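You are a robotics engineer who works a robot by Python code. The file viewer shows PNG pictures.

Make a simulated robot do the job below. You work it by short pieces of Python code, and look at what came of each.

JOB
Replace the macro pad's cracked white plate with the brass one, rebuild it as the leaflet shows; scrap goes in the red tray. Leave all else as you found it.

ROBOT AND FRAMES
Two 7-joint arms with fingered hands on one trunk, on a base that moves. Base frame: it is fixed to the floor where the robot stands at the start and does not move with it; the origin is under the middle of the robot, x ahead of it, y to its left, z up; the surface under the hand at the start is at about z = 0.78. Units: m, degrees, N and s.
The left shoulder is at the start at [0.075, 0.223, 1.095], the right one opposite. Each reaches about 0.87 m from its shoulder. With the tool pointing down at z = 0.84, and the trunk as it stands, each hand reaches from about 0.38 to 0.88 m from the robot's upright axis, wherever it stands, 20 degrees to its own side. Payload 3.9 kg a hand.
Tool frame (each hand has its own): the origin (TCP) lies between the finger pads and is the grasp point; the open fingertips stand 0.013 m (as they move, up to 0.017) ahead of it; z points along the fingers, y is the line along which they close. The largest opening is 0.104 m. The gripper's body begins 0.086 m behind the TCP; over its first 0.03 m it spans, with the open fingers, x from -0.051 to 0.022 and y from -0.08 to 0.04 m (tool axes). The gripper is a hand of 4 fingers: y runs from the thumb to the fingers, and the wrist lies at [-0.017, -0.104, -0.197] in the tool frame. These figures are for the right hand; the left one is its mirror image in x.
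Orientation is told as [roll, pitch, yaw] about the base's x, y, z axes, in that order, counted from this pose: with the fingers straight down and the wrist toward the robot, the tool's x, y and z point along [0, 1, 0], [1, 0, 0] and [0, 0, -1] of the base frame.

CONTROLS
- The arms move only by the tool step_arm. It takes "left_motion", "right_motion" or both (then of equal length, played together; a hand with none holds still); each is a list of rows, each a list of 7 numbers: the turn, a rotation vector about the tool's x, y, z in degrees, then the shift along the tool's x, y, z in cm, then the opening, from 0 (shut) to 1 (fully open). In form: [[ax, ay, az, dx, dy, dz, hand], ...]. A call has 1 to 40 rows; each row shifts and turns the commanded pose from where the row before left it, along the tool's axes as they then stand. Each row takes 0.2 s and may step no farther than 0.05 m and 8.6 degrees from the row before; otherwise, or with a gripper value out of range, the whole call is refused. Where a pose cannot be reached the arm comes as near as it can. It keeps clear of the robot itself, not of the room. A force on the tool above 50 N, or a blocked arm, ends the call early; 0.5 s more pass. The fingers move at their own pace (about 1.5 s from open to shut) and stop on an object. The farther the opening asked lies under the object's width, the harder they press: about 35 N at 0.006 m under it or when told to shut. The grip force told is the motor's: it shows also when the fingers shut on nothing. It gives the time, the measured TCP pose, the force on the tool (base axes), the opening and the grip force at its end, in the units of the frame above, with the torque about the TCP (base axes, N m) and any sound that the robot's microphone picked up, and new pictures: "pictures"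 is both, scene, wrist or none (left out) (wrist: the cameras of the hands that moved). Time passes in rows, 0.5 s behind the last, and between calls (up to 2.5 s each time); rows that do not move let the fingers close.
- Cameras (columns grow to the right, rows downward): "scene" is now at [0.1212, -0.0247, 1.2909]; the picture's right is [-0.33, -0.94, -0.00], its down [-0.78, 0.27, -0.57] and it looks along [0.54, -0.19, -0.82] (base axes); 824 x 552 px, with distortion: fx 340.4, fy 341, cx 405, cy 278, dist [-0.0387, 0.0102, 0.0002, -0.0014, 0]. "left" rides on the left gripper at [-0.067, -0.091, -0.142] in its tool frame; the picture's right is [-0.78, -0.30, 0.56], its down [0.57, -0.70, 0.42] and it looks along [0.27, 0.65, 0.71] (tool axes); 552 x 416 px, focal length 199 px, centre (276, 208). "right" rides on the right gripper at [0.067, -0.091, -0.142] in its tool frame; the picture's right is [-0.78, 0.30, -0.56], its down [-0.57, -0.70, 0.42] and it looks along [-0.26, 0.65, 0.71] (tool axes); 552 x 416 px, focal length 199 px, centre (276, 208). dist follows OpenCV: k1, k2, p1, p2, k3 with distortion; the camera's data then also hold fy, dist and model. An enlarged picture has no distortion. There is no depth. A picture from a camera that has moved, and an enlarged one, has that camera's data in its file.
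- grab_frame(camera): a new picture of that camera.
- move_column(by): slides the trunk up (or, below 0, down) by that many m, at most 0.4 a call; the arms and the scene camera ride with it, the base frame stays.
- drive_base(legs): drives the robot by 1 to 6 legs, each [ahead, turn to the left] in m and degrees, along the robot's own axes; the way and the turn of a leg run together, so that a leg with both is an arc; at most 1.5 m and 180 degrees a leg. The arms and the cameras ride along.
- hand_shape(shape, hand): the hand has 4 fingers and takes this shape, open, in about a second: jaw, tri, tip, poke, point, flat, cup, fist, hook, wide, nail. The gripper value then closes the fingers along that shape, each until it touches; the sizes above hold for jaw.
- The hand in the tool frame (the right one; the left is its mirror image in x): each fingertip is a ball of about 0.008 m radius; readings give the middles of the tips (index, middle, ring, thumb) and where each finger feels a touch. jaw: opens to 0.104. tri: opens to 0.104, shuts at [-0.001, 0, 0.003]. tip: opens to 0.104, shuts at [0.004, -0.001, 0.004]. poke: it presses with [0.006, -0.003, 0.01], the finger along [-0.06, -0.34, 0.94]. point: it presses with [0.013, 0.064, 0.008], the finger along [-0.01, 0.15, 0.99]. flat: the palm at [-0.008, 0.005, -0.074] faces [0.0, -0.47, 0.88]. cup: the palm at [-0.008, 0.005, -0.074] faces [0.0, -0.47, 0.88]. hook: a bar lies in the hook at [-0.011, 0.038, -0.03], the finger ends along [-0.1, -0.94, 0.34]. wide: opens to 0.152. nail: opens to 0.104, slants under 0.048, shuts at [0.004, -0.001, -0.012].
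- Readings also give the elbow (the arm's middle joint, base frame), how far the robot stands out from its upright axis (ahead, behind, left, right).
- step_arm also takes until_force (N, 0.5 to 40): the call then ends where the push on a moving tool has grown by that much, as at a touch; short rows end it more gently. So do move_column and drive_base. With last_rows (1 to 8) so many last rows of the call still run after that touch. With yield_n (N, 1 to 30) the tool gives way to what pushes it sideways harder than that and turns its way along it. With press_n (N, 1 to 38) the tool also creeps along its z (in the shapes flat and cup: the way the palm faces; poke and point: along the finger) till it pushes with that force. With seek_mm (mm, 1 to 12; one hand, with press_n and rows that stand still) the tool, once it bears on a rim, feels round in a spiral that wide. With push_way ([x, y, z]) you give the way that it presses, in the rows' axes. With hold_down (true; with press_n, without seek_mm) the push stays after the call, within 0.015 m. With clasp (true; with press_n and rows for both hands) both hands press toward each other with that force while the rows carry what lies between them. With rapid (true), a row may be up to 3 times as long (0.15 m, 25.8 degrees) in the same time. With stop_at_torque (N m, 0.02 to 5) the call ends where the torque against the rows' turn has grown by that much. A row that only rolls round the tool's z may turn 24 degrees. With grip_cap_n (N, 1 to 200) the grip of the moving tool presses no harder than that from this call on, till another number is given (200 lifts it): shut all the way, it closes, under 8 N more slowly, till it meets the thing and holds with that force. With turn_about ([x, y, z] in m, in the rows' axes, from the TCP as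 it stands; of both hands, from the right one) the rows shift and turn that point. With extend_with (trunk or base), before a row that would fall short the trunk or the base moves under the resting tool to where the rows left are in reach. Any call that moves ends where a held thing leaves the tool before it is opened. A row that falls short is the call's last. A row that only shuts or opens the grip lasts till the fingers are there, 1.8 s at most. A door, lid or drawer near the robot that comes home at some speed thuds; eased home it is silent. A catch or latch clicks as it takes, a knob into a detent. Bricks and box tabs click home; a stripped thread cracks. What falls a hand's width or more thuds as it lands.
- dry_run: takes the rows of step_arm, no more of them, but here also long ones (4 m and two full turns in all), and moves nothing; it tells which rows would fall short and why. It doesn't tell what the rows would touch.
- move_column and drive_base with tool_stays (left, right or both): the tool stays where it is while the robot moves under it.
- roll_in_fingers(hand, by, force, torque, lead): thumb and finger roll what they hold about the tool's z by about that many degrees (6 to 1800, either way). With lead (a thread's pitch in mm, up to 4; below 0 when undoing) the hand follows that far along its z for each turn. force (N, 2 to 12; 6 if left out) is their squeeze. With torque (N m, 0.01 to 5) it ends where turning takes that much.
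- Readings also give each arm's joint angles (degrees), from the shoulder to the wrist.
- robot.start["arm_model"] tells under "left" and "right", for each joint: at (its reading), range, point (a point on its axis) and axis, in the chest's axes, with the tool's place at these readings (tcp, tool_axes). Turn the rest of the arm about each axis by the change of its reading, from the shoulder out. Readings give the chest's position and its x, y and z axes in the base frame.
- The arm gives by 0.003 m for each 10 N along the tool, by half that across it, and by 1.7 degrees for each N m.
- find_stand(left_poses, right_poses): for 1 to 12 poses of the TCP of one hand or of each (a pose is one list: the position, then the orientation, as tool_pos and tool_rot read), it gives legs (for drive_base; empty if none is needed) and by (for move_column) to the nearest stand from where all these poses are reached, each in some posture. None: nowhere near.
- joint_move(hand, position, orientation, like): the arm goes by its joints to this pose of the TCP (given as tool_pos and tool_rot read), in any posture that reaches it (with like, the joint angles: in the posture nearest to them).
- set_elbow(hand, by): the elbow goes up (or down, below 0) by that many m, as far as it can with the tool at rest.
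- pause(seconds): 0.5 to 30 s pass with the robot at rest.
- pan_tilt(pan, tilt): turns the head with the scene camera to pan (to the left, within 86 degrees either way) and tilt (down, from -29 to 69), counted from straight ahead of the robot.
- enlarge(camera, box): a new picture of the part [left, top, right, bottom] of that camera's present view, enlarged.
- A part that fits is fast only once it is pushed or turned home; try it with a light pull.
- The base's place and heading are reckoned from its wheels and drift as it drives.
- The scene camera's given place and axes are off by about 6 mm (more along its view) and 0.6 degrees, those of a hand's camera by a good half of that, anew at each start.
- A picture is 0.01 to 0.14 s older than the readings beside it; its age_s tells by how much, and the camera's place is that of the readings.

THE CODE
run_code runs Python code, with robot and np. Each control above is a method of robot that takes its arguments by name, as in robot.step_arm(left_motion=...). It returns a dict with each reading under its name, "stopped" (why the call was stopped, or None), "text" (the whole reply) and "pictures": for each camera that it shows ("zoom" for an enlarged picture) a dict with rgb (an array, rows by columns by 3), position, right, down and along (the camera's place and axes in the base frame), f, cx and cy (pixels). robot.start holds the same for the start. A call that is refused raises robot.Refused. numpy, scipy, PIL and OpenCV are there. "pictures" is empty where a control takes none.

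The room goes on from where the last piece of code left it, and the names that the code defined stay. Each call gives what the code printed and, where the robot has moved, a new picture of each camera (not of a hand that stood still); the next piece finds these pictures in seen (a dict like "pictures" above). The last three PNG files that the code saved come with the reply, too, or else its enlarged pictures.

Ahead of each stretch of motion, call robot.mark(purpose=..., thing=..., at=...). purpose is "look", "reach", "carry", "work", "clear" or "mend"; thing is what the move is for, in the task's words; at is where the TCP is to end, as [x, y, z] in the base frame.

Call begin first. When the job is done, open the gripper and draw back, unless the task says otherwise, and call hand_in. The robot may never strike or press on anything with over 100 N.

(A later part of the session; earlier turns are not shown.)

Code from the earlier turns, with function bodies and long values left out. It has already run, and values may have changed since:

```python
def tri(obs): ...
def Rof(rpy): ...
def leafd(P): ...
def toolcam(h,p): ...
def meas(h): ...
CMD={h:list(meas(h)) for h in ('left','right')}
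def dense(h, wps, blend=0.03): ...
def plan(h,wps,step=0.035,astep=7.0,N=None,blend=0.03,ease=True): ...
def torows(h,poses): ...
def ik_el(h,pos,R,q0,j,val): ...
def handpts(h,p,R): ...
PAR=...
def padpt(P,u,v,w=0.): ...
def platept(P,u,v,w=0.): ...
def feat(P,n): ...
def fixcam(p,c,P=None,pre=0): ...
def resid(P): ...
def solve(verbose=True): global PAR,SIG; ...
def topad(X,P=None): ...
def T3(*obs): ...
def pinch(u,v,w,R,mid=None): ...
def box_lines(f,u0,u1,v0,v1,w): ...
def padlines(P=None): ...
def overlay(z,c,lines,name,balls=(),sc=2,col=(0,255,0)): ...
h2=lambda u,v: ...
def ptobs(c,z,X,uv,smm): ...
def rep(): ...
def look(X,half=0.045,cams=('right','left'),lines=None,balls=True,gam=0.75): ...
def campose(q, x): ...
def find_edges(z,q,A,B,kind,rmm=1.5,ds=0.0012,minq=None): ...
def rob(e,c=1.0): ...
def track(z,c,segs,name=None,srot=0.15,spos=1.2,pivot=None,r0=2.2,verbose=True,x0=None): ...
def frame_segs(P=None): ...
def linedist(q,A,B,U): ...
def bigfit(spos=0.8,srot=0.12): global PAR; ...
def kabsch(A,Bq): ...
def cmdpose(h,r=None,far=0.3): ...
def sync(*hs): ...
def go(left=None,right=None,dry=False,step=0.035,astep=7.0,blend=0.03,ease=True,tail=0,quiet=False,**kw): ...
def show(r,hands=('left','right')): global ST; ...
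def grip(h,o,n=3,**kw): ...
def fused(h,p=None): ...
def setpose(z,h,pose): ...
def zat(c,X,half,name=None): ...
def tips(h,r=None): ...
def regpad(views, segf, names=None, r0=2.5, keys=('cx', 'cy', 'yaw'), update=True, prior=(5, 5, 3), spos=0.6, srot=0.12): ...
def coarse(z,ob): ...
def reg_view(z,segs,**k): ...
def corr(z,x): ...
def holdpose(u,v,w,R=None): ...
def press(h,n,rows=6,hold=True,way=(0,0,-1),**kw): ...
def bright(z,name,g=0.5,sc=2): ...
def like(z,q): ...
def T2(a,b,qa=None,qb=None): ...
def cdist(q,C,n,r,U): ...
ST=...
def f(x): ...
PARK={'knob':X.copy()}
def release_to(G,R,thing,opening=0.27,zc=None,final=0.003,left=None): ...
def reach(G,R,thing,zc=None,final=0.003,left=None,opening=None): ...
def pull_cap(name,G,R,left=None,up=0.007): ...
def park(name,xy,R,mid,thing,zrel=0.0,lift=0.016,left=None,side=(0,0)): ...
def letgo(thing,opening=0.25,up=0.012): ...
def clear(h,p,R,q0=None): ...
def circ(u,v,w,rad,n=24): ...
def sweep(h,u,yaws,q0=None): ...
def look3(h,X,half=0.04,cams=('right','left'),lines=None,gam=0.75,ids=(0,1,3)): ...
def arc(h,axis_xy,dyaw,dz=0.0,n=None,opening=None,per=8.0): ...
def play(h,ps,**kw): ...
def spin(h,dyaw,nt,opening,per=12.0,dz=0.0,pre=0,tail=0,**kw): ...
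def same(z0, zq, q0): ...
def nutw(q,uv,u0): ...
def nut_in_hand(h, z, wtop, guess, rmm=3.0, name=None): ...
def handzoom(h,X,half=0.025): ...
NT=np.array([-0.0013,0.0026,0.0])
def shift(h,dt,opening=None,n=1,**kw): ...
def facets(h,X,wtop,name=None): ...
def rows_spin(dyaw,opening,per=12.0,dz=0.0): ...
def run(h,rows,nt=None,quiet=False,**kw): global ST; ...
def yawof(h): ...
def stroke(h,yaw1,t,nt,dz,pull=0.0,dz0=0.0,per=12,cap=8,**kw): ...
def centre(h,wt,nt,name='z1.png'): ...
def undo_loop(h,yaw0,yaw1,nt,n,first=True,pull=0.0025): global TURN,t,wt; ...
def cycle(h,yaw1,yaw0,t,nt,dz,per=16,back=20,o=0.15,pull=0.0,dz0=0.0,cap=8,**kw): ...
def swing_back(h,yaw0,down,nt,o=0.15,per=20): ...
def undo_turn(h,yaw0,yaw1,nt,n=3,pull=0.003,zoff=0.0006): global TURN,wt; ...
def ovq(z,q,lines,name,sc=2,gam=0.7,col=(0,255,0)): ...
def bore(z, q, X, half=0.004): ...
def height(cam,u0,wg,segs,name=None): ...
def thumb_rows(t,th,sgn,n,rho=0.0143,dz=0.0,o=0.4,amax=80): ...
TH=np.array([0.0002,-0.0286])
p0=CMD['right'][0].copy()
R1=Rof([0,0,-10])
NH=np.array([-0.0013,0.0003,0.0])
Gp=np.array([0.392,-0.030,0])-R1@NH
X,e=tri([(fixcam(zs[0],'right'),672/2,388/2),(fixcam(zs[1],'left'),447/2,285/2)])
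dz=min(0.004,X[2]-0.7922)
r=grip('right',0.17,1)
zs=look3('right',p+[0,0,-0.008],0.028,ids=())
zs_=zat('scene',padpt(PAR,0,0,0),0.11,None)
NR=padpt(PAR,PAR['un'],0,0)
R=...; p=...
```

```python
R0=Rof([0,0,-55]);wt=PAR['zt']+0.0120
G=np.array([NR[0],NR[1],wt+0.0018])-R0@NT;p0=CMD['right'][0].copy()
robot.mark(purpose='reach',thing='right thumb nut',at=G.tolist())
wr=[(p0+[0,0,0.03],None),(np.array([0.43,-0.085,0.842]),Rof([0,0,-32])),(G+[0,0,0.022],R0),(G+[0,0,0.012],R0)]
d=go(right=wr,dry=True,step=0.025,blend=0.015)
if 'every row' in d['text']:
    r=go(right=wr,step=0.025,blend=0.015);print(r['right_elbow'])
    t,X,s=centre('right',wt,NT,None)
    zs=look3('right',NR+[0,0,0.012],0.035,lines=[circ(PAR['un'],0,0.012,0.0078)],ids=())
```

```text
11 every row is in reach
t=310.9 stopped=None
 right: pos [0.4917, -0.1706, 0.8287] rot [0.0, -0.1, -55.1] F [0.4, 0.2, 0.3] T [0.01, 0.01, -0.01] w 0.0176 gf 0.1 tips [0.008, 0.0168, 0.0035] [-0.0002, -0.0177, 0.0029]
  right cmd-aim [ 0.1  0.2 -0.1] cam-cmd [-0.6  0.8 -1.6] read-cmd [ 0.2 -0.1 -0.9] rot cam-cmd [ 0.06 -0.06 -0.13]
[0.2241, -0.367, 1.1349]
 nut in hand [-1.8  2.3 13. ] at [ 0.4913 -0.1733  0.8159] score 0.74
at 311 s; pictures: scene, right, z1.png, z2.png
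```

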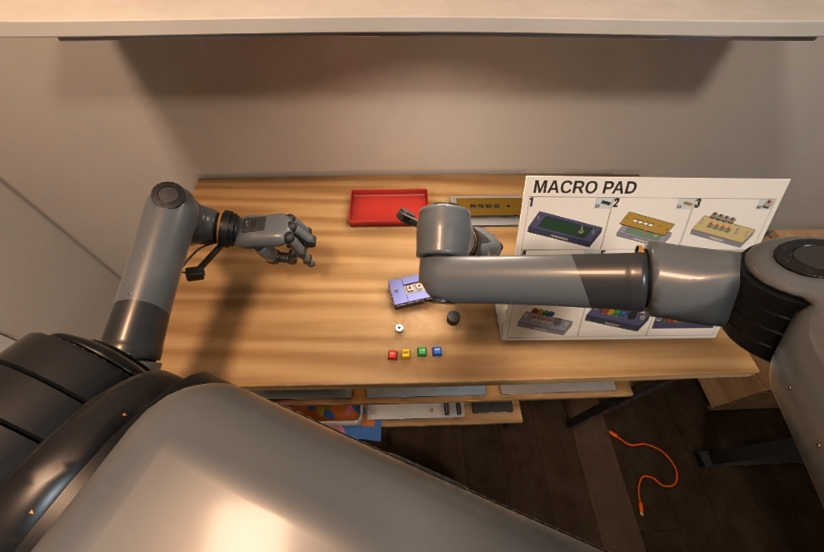

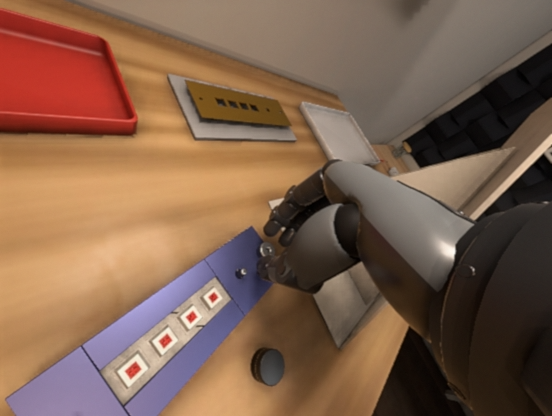

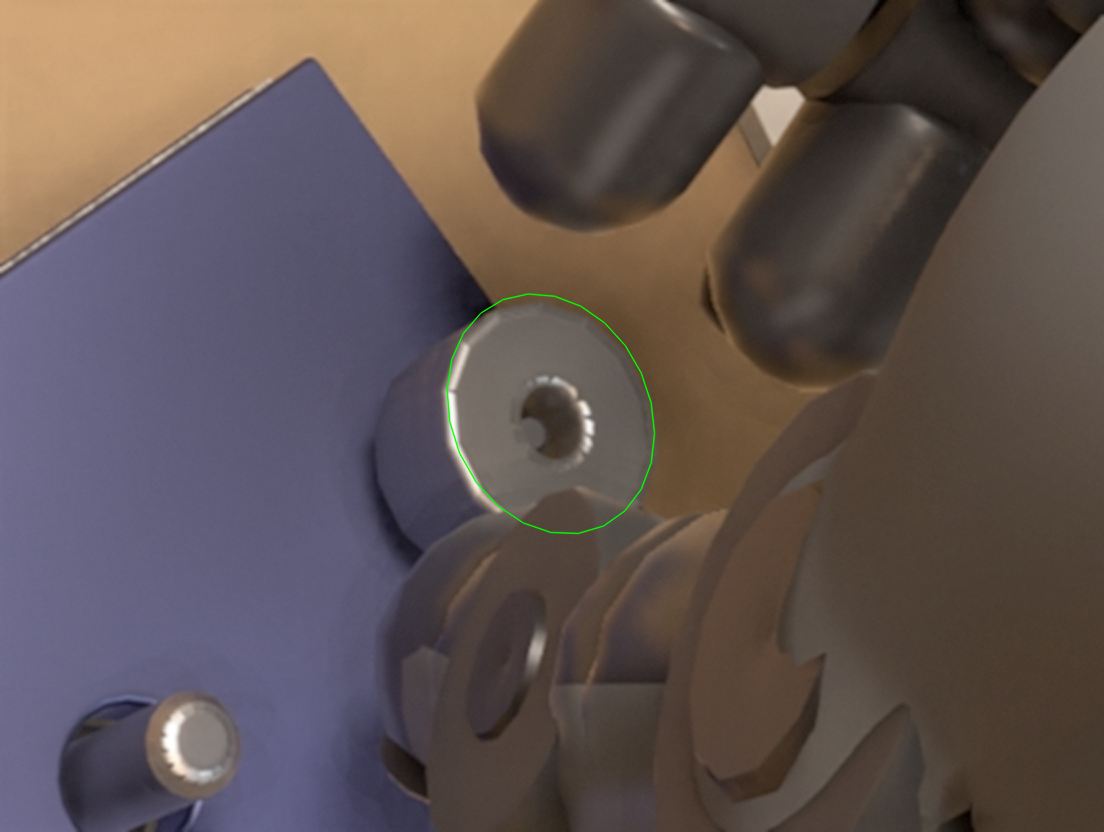

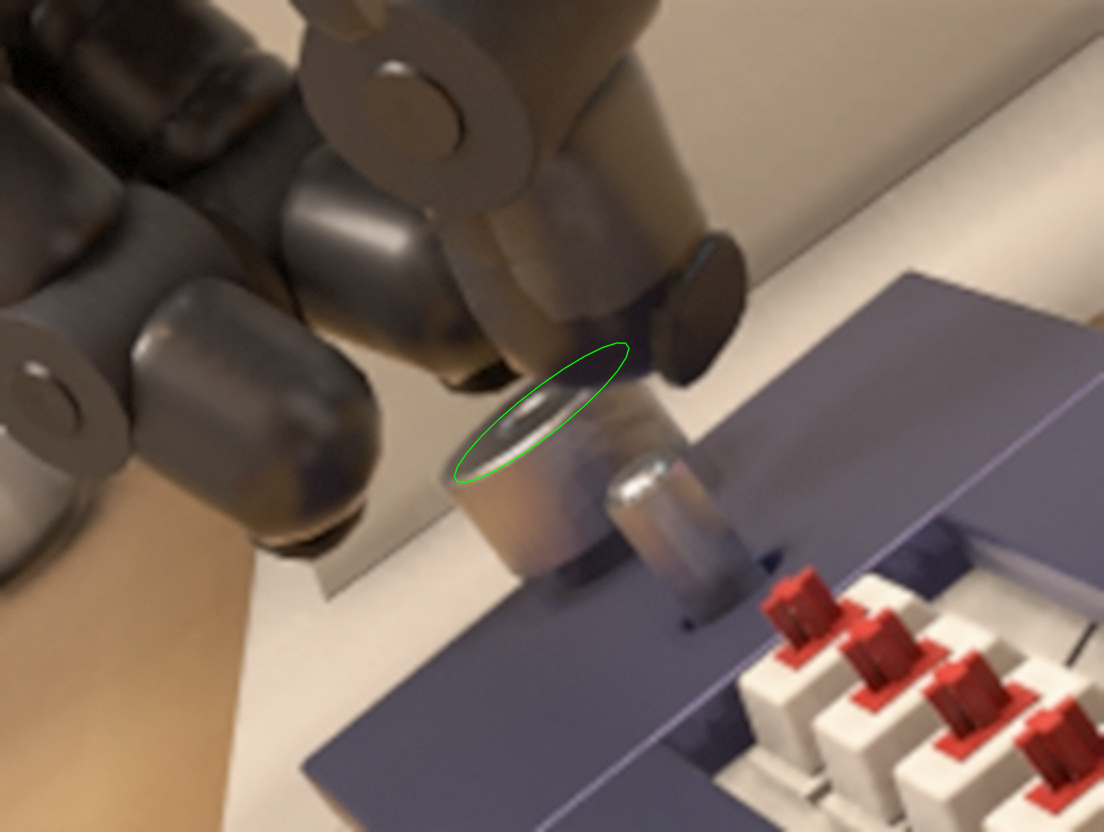

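```python
imA=facets('right',X,wt)
r=run('right',[[0,0,0,-0.03,-0.02,0.5,0.17],[0,0,0,-0.02,-0.01,0.45,0.17],[0,0,0,0,0,0.17,0.17]],quiet=True)
robot.mark(purpose='work',thing='right thumb nut',at=CMD['right'][0].tolist())
r=run('right',[[0,0,0,0,0,0,0.0]]*3,grip_cap_n=9);print(r['right_fingertips'])
r=run('right',rows_spin(39,0.0,per=7,dz=0.0003)+[[0,0,0,0,0,0,0.0]]*2,np.array([-0.0013,0.0015]));print(r['right_fingertips'])
zs=look3('right',NR+[0,0,0.012],0.035,lines=[circ(PAR['un'],0,0.012,0.0078)],ids=())
```

```text
t=311.8 stop=None F=[0.0, 0.6, 1.4] T=[0.01, -0.01, 0.01] w=0.0176 gf=0.2 yaw=-55.0 
t=313.3 stopped=None
 right: pos [0.4909, -0.1705, 0.8182] rot [0.0, 0.0, -55.0] F [-1.2, 0.1, 1.7] T [0.04, -0.01, 0.01] w 0.0068 gf 7.0 tips [0.0077, 0.0134, 0.004] [-0.0003, -0.0115, 0.0024]
 extra {'left_mean force': [-0.03, -0.05, 0.04], 'right_mean force': [-0.56, 0.66, 1.58], 'right_touch': [[0.005, 0.0079, 0.0035], [-0.0065, 0.0063, 0.003], None, [0.0008, -0.0084, 0.006]]}
[[0.0077, 0.0134, 0.004], [-0.0104, 0.0101, 0.0033], [-0.0295, -0.0073, -0.0602], [-0.0003, -0.0115, 0.0024]]
t=315.2 stopped=None
 right: pos [0.4891, -0.171, 0.818] rot [-0.1, -0.1, -16.2] F [0.2, 0.7, 0.1] T [0.02, -0.01, -0.01] w 0.0053 gf 8.9 tips [0.0078, 0.0121, 0.0034] [-0.0004, -0.0118, 0.0026]
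 extra {'left_mean force': [-0.05, -0.03, 0.15], 'right_mean force': [-0.02, 1.66, -0.36], 'right_touch': [[0.004, 0.0093, 0.0035], [-0.0066, 0.0061, 0.0036], None, [-0.0006, -0.0057, 0.0024]]}
[[0.0078, 0.0121, 0.0034], [-0.0104, 0.0101, 0.0033], [-0.0305, -0.0047, -0.0636], [-0.0004, -0.0118, 0.0026]]
at 315 s; pictures: scene, right, z1.png, z2.png
```

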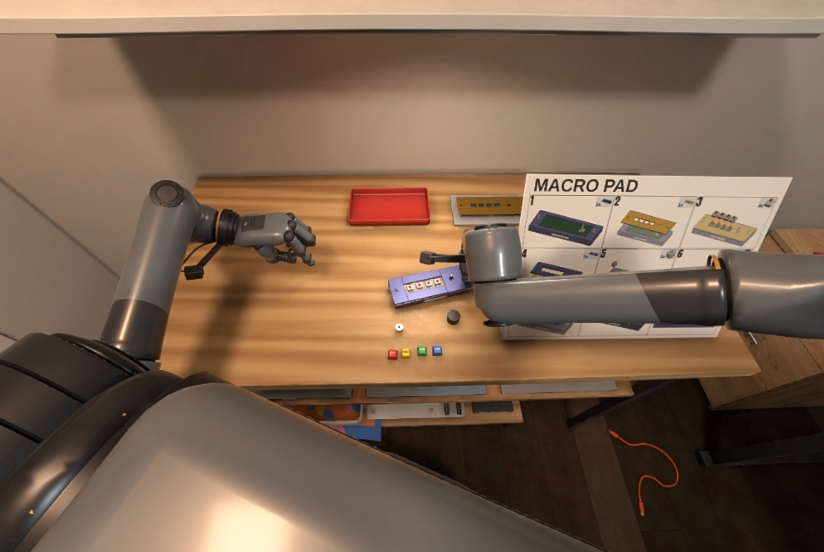

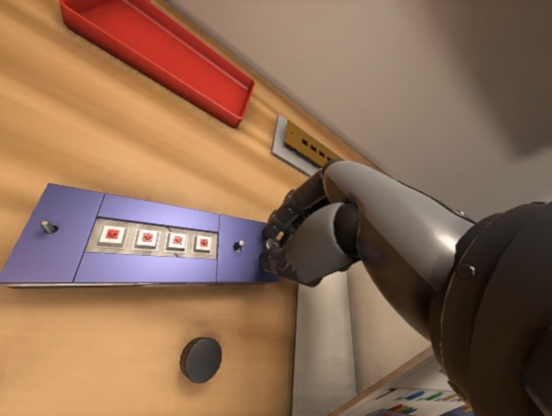

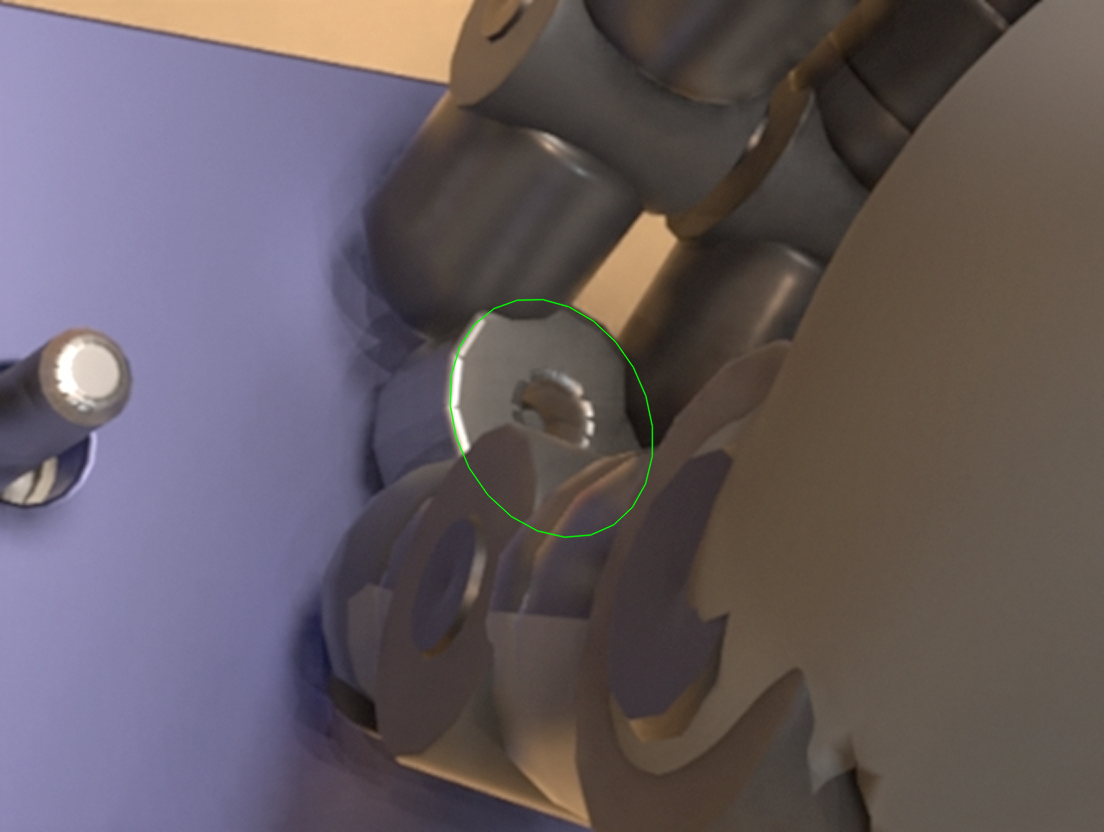

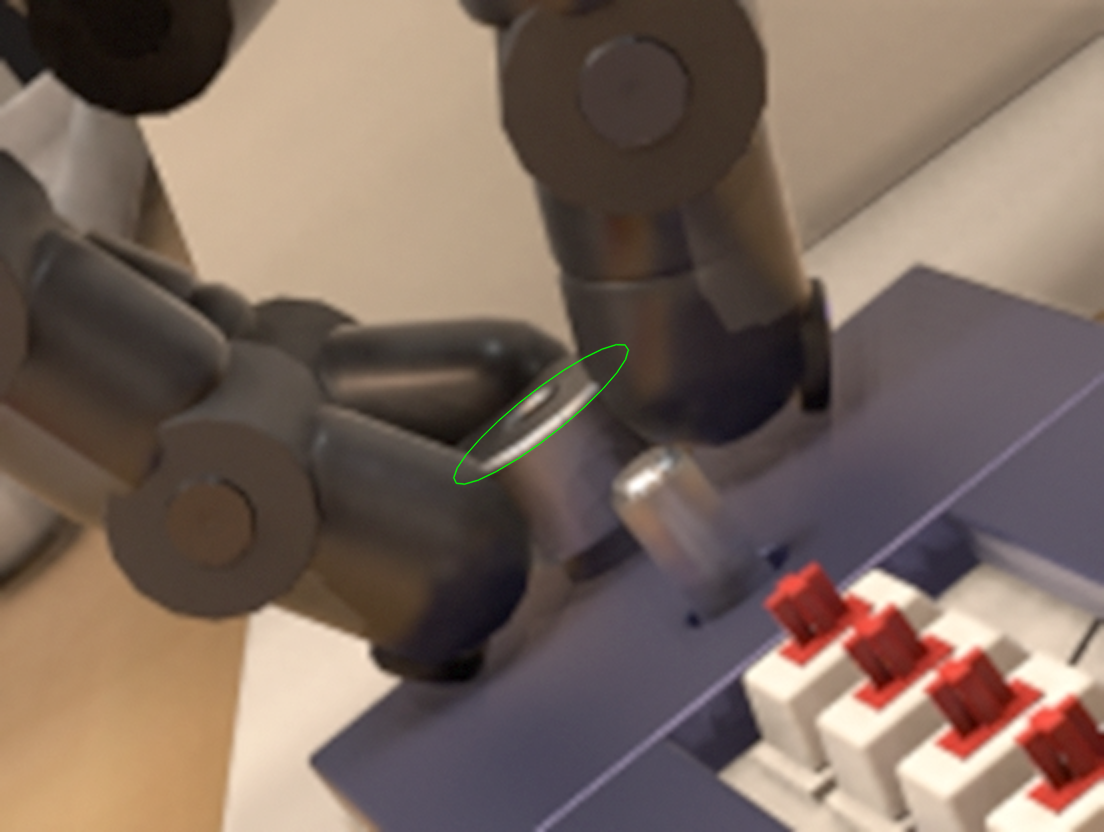

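```python
sp=rows_spin(-40-yawof('right'),0.3,per=9)
for i,q_ in enumerate(sp): q_[6]=min(0.40,0.26+i*0.07);q_[4]+=0.6/len(sp)
r=run('right',[[0,0,0,0,0,0,0.18]]+sp+[[0,0,0,0,0,0,0.40]],np.array([-0.0013,0.0015]));print(r['right_fingertips'],CMD['right'][0])
def heightR(wg,name=None):
    u0=PAR['un'];zr=zat('right',padpt(PAR,0.055,0,0),0.06,None)
    import io,contextlib
    with contextlib.redirect_stdout(io.StringIO()): P,qs=regpad([(zr,[0,1,3,6,7])],frame_segs,update=False,r0=2.0)
    X=padpt(P,u0,0,wg);q=qs[0]
    # fit the top rim's centre by matching the rectified top face
    if name: ovq(zr,q,[np.array([A_,B_]) for A_,B_,k in frame_segs(P)]+[X+0.0078*np.c_[np.cos(a_),np.sin(a_),0*a_] for a_ in [np.linspace(0,2*np.pi,40)]],name)
    return P,q,zr
P,q,zr=heightR(0.012,'z2.png');print(P['cx'],P['cy'],P['yaw'])
POSEL=fused('left');zl0=zat('left',NR+[0,0,0.008],0.03,None);bright(zl0,'z3.png');print({k:v for k,v in zl0.items() if k in('f','cx','cy')})
t,X,s=centre('right',wt,np.array([-0.001,-0.0045]))
```

```text
t=317.5 stopped=None
 right: pos [0.4947, -0.1725, 0.8188] rot [0.0, 0.0, -40.0] F [-0.2, -0.1, 0.5] T [0.0, 0.02, 0.02] w 0.0385 gf 0.0 tips [0.0083, 0.0295, 0.0039] [0.0005, -0.0293, 0.0034]
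[[0.0083, 0.0295, 0.0039], [-0.0108, 0.028, 0.0039], [-0.0295, -0.0073, -0.0537], [0.0005, -0.0293, 0.0034]] [ 0.4957 -0.173   0.8183]
0.4767051283092451 -0.10242960425792333 10.55189438429239
{'f': 3180.5, 'cx': -180.0, 'cy': 776.0}
 nut in hand [-4.  -2.3  2.8] at [ 0.491  -0.1742  0.8159] score 0.81
at 318 s; pictures: scene, right, z2.png, z3.png, z1.png
```

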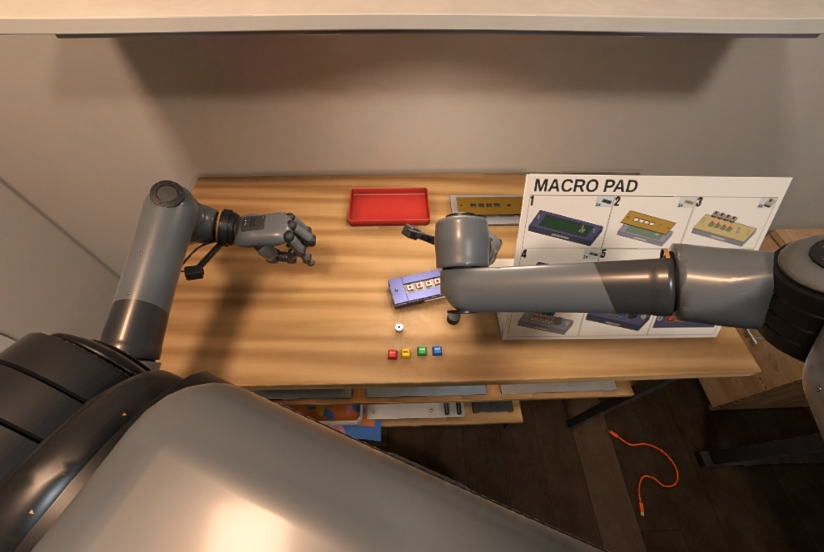

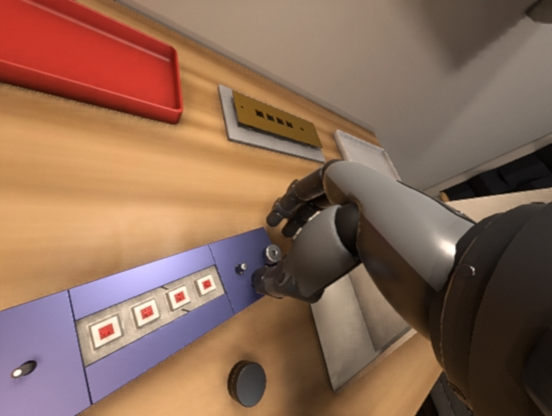

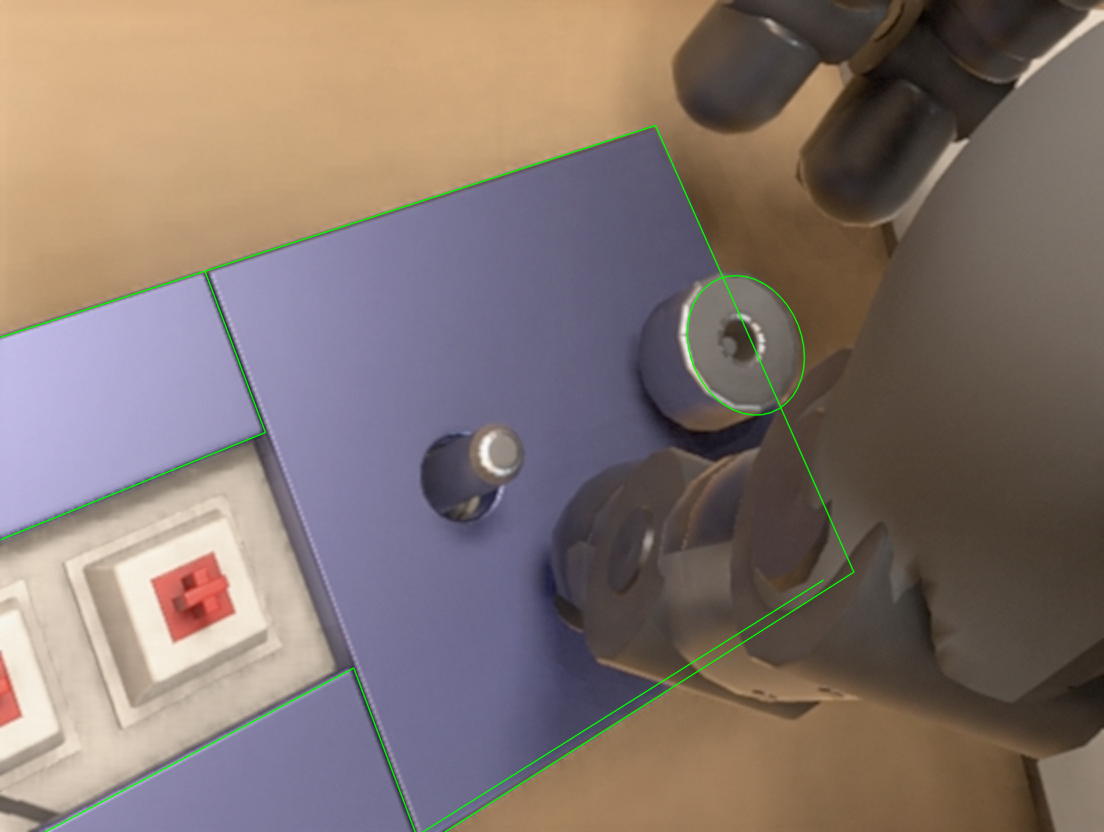

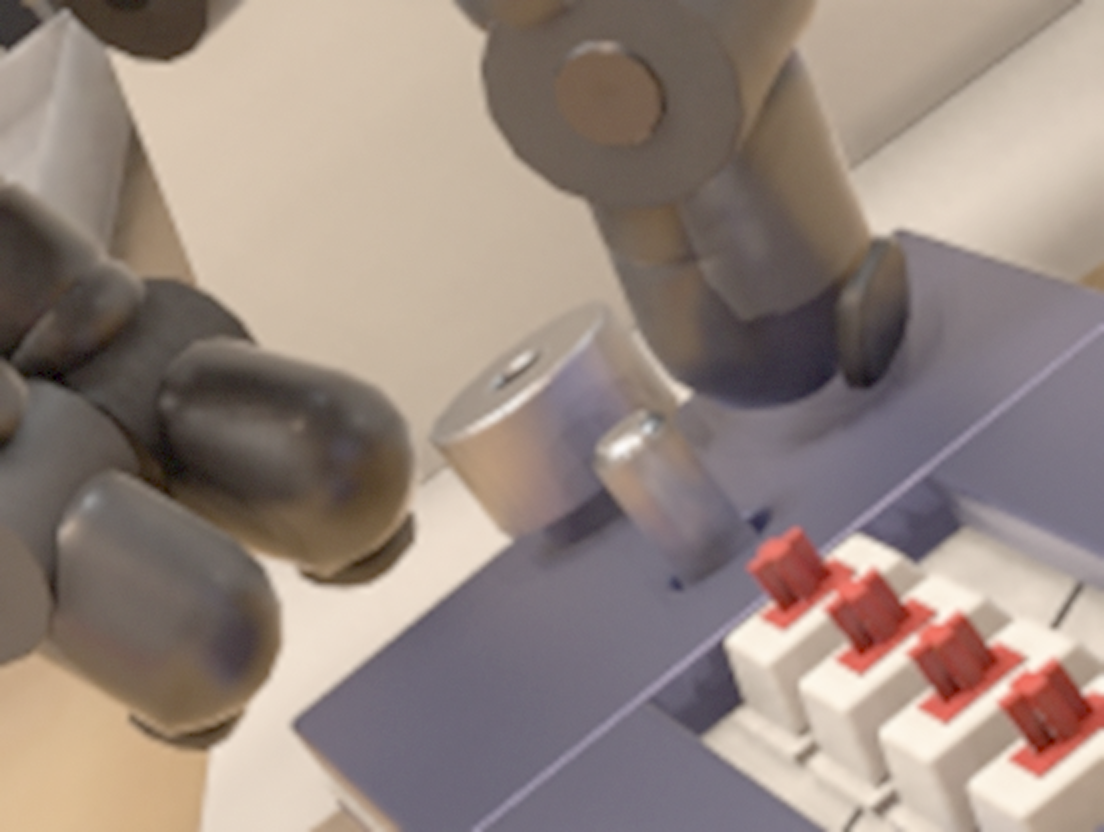

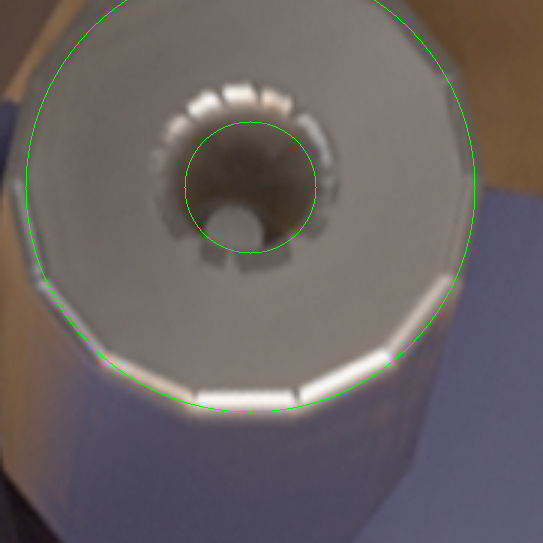

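```python
def thumb_rows(t,th,sgn,n,zc,rho=0.0143,lead=0.0,o=0.4,amax=80,up=0.012,mir=1):
    # t: nut centre in the tool frame; zc: how far the TCP must sink to the contact level; sgn +1 undoes (right hand)
    arcp=[(a,rho+(0.0004 if abs(a)==amax else 0),0) for a in np.linspace(-amax,amax,7)]
    one=[(-58,0.0195,up*0.9),(-100,0.0185,0.0025)]+arcp+[(100,0.0185,0.002),(50,0.020,up*0.9),(-3,0.020,up)]
    seq=[(0,0.0205,up)]+one*n
    rows=[];cur=np.zeros(3)
    for i,(a,rh,zz) in enumerate(seq):
        a=np.radians(a*sgn);P_=np.r_[np.array(t[:2])+rh*np.array([-np.sin(a),-np.cos(a)])-np.array(th[:2]),zc-zz-lead*i/len(one)];d=P_-cur;cur=P_
        rows.append([0,0,0,*(d*100),o])
    return rows
TH=np.array([0.0003,-0.0288])
rows=thumb_rows(t,TH,1,2,t[2]+0.0023-0.003,lead=0.0005);print(len(rows))
r=run('right',rows)
zl1=zat('left',NR+[0,0,0.008],0.03,None);bright(zl1,'z3.png');print({k:v for k,v in zl1.items() if k in('f','cx','cy')})
P,q,zr=heightR(0.012,'z2.png');print(P['cx'],P['cy'],P['yaw'])
```

```text
25
t=323.1 stopped=None
 right: pos [0.4971, -0.1806, 0.8287] rot [-0.1, -0.1, -39.9] F [0.0, 0.6, -0.1] T [-0.02, 0.0, -0.03] w 0.0399 gf 0.0 tips [0.0083, 0.0295, 0.0039] [0.0005, -0.0293, 0.0034]
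{'f': 3180.5, 'cx': -188.0, 'cy': 776.0}
0.47734605107078587 -0.1002966756679528 10.554066073370931
at 323 s; pictures: scene, right, z3.png, z2.png
```

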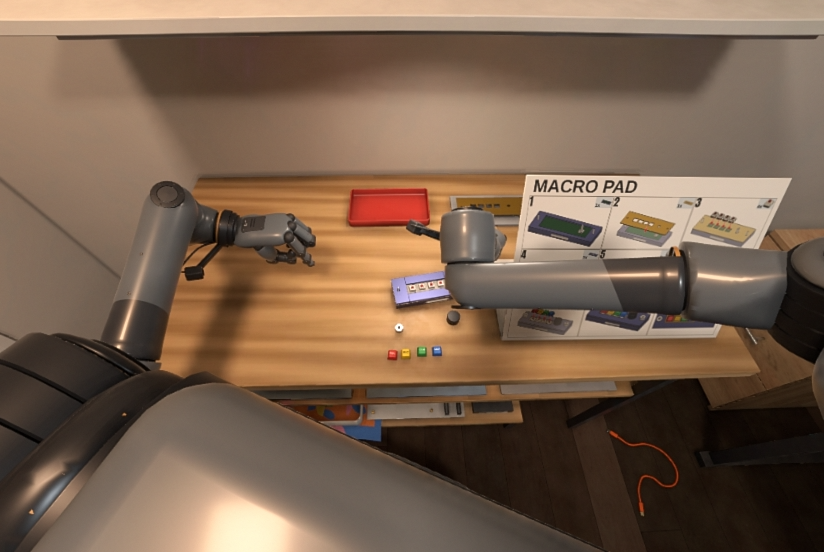

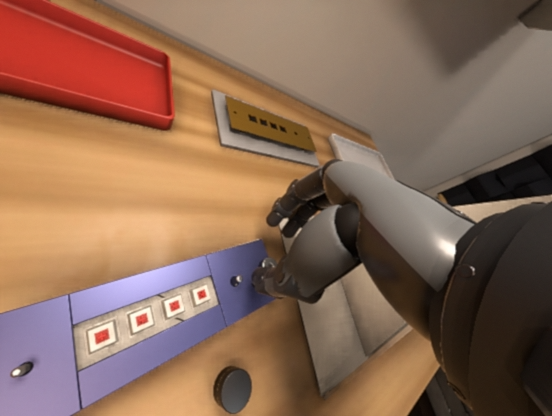

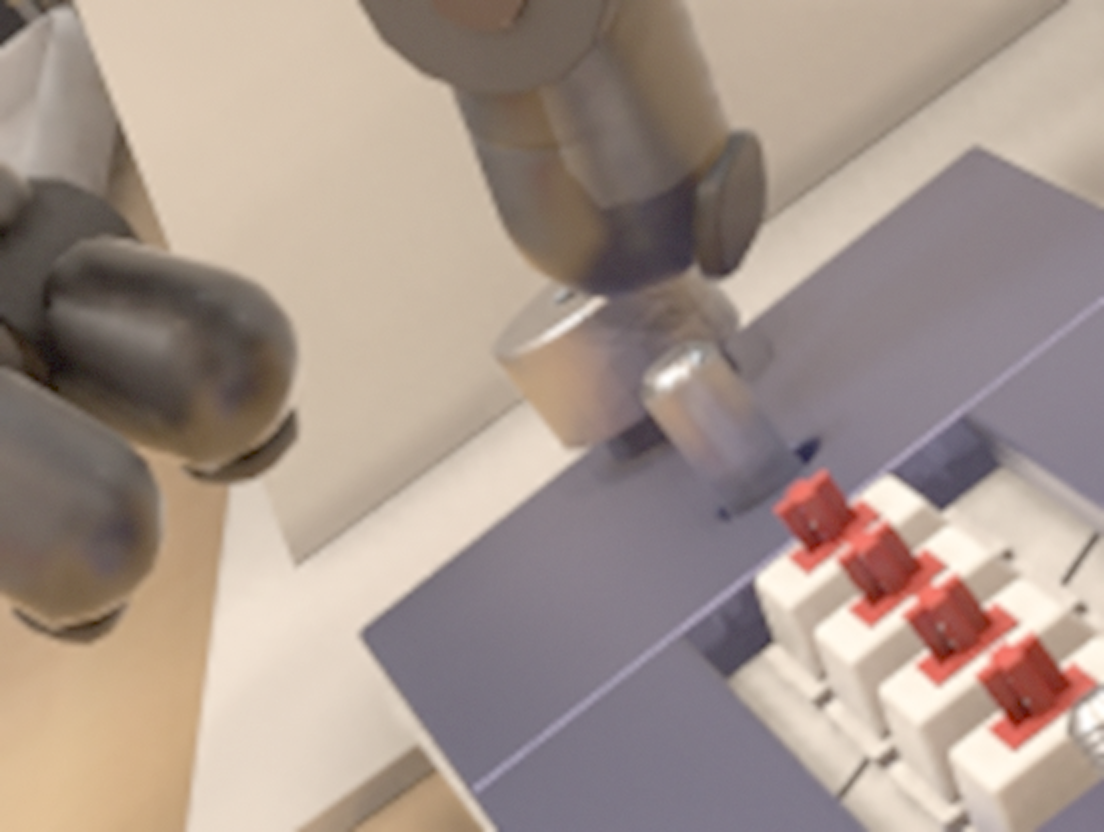

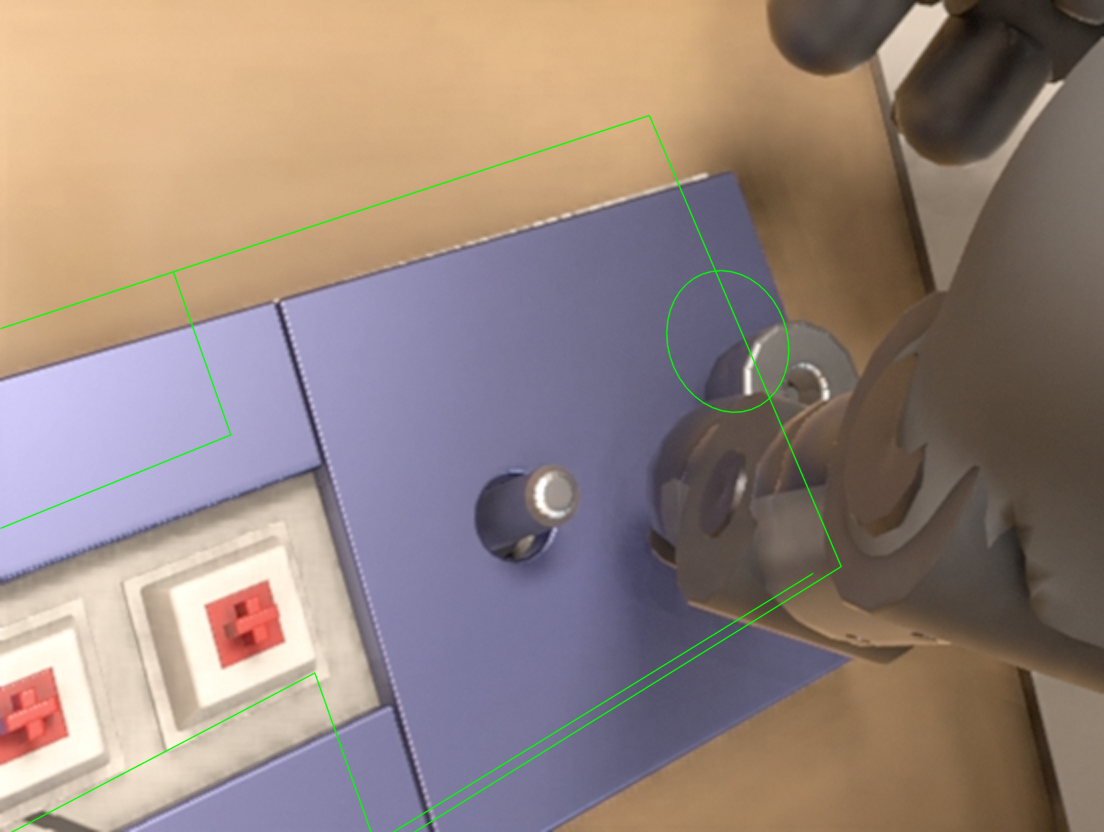

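```python
coarse(zr,dict(BR=(735/2,172/2),BRs=(279/2,300/2)))
zs_=zat('scene',padpt(PAR,0,0,0),0.11,None)
P,qs=regpad([(zr,[0,1,3,6,7,8,9]),(zs_,[0,1,2,4,5,9,10])],frame_segs,names=['z1.png','z2.png'],update=True,r0=2.0)
NR=padpt(PAR,PAR['un'],0,0);print(NR)
for dy in (0.0,0.035,0.045):
  for yaw in (-65,-55,-10,0,10,20):
    R=Rof([0,0,yaw]);p=NR+[-0.004,dy,0.0125]-R@NT
    c=clear('right',p,R);print(dy,yaw,c['hand'],c['fore'],c['wrist'],c['q'])
```

```text
[ 474.2716 -107.882     6.5854]
  right [ 0.07  0.18 -0.12 -0.01  0.    0.05] 0(56):0.07 1(33):0.06 3(22):-0.18 6(8):0.03 7(14):0.01 8(12):-0.00 9(23):-0.09
  scene [-0.07 -0.19  0.5   0.03 -0.06 -0.05] 0(93):0.25 1(99):0.00 2(47):0.25 4(14):-0.05 5(14):-0.11 9(66):-0.01 10(100):-0.24
 fit {'cx': np.float64(474.26), 'cy': np.float64(-107.54), 'yaw': np.float64(6.83)} change [-0.02  0.34  0.25]
[ 0.483  -0.1802  0.8039]
0.0 -65 0.013 0.132 0.113 [ 77.  20. -96.  96.  49. -95. 138.]
0.0 -55 0.022 0.133 0.106 [ 78.  23. -98. 100.  45. -90. 131.]
0.0 -10 0.03 0.11 0.066 [  81.   37. -106.  110.   30.  -57.  101.]
0.0 0 0.02 0.101 0.057 [  82.   40. -108.  110.   29.  -48.   94.]
0.0 10 0.01 0.092 0.047 [  84.   41. -110.  109.   29.  -39.   86.]
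0.0 20 0.002 0.084 0.037 [  88.   42. -114.  108.   31.  -29.   79.]
0.035 -65 0.033 0.15 0.147 [ 78.  14. -95.  93.  50. -97. 139.]
0.035 -55 0.034 0.151 0.14 [ 79.  17. -97.  97.  47. -92. 133.]
0.035 -10 0.056 0.131 0.095 [  82.   32. -105.  108.   31.  -60.  103.]
0.035 0 0.039 0.118 0.083 [  83.   35. -107.  109.   30.  -52.   96.]
0.035 10 0.023 0.105 0.071 [  84.   36. -109.  108.   30.  -43.   88.]
0.035 20 0.009 0.091 0.058 [  87.   37. -112.  107.   31.  -33.   81.]
0.045 -65 0.042 0.154 0.157 [ 78.  12. -95.  92.  51. -97. 139.]
0.045 -55 0.042 0.156 0.15 [ 79.  16. -97.  96.  47. -92. 133.]
0.045 -10 0.065 0.137 0.104 [  82.   30. -105.  108.   32.  -61.  104.]
0.045 0 0.048 0.124 0.091 [  83.   33. -107.  108.   30.  -53.   96.]
0.045 10 0.032 0.11 0.079 [  84.   35. -109.  108.   30.  -44.   89.]
0.045 20 0.019 0.096 0.066 [  87.   36. -111.  107.   31.  -34.   81.]
at 323 s; pictures: z1.png, z2.png
```

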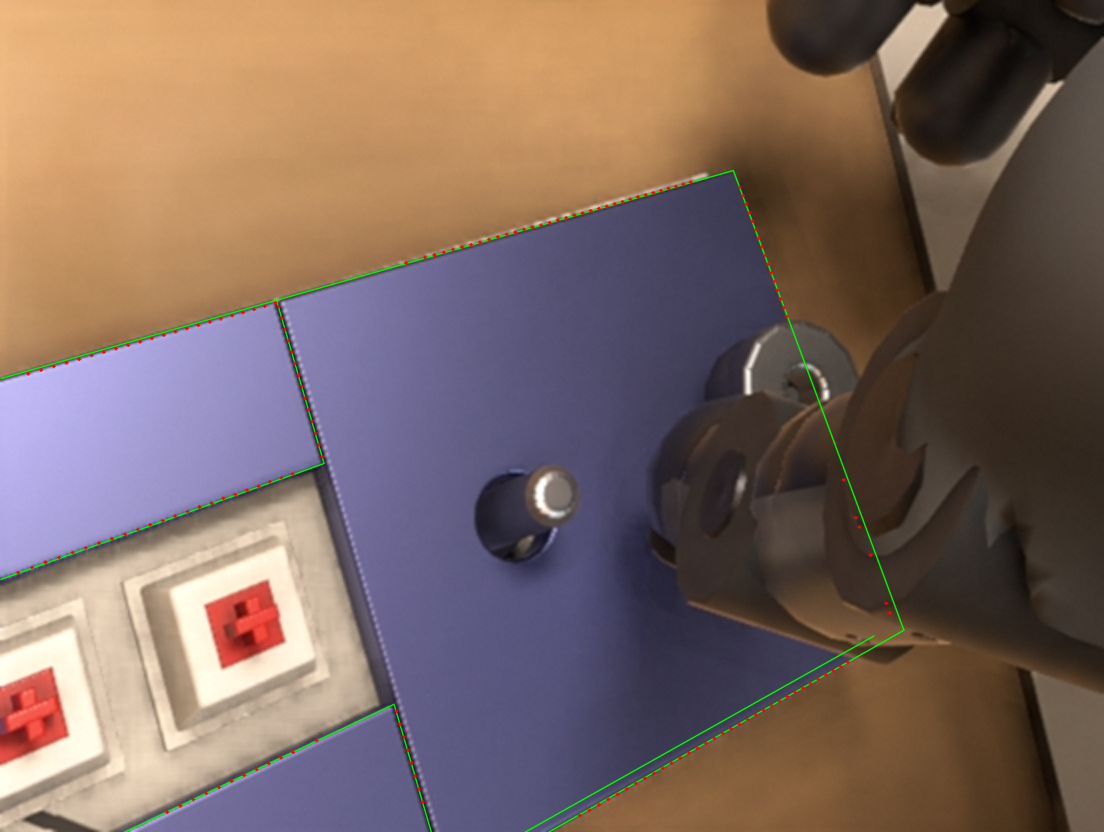

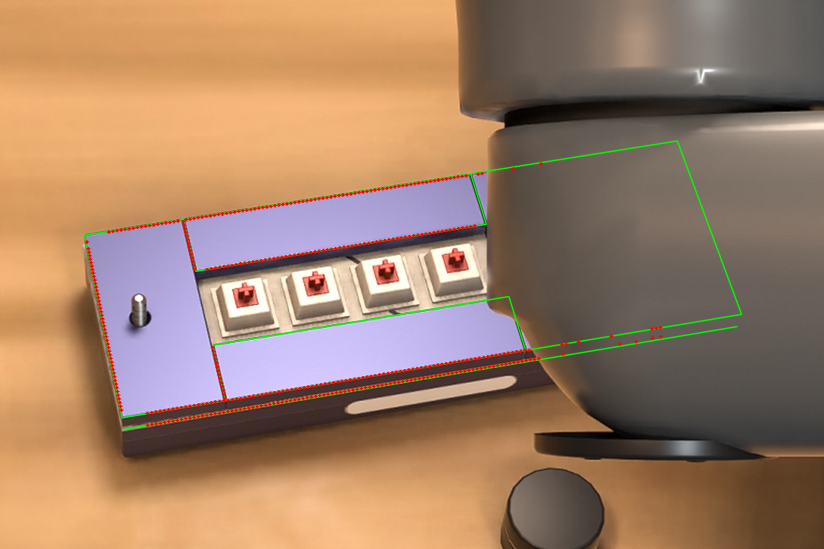

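```python
wt=PAR['zt']+0.0120;R0=Rof([0,0,-50])
G=np.array([NR[0],NR[1],wt+0.0020])-R0@NT
robot.mark(purpose='mend',thing='right thumb nut',at=G.tolist())
r=go(right=[(G+[0,0,0.011],R0,0.24),(G+[0,0,0.0],R0,0.17)],step=0.008,blend=0.004)
t,X,s=centre('right',wt,NT)
d=t[:2]-NT[:2];rows=([[0,0,0,d[0]*80,d[1]*80,0,0.17]] if np.linalg.norm(d)>0.0012 else [])+[[0,0,0,0,0,0,0.0]]*2
r=run('right',rows,grip_cap_n=10);print(r['right_fingertips'])
p0=CMD['right'][0].copy()
if r['right_gripper_width']>0.003 and not r['stopped']:
    r=go(right=[(p0+[-0.006,0.042,0.0003],None)],step=0.007,tail=1);print(r['right_fingertips'])
zs=look3('right',CMD['right'][0],0.035,ids=())
```

```text
t=324.6 stopped=None
 right: pos [0.4823, -0.1775, 0.8178] rot [0.0, 0.1, -49.8] F [-0.2, -0.1, 0.2] T [-0.03, -0.02, 0.01] w 0.02 gf 7.4 tips [0.0079, 0.0153, 0.0036] [0.0001, -0.0163, 0.0023]
  right cmd-aim [ 0.3  0.2 -0.2] cam-cmd [ 0.4  0.8 -0. ] read-cmd [-0.3 -0.2  0.1] rot cam-cmd [0.13 0.09 0.32]
 nut in hand [-0.8  2.8  1.8] at [ 0.4838 -0.1799  0.8159] score 0.7
t=325.7 stopped=None
 right: pos [0.4818, -0.1779, 0.8174] rot [-0.1, 0.1, -49.8] F [-1.8, -0.5, 0.0] T [0.0, 0.03, 0.0] w 0.0128 gf 7.1 tips [0.0074, 0.0139, 0.0035] [0.0006, -0.0129, 0.0017]
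 extra {'left_mean force': [0.15, -0.22, 0.28], 'right_mean force': [0.03, -0.29, 0.14], 'right_touch': [[0.0057, 0.0085, 0.003], [-0.0045, 0.006, 0.0036], None, [0.0025, -0.0061, 0.0012]]}
[[0.0074, 0.0139, 0.0035], [-0.0108, 0.0078, 0.0036], [-0.0299, -0.0066, -0.0563], [0.0006, -0.0129, 0.0017]]
t=327.7 stopped=None
 right: pos [0.476, -0.1368, 0.8176] rot [0.0, -0.4, -50.0] F [0.2, -3.5, 0.5] T [-0.02, -0.05, 0.0] w 0.0069 gf 9.8 tips [0.0076, 0.0143, 0.0043] [0.0, -0.0105, 0.003]
 extra {'right_touch': [[0.0076, 0.0099, 0.0041], [-0.0058, 0.0031, 0.0031], None, [0.0024, -0.0051, 0.0027]]}
  right cmd-aim [0.5 0.2 0.4] cam-cmd [-0.5 -1.7  0.7] read-cmd [-0.7 -1.5 -0.8] rot cam-cmd [-0.27 -0.14  0.04]
[[0.0076, 0.0143, 0.0043], [-0.0115, 0.0063, 0.0032], [-0.0297, -0.0042, -0.0645], [0.0, -0.0105, 0.003]]
at 328 s; pictures: scene, right, z1.png, z2.png
```

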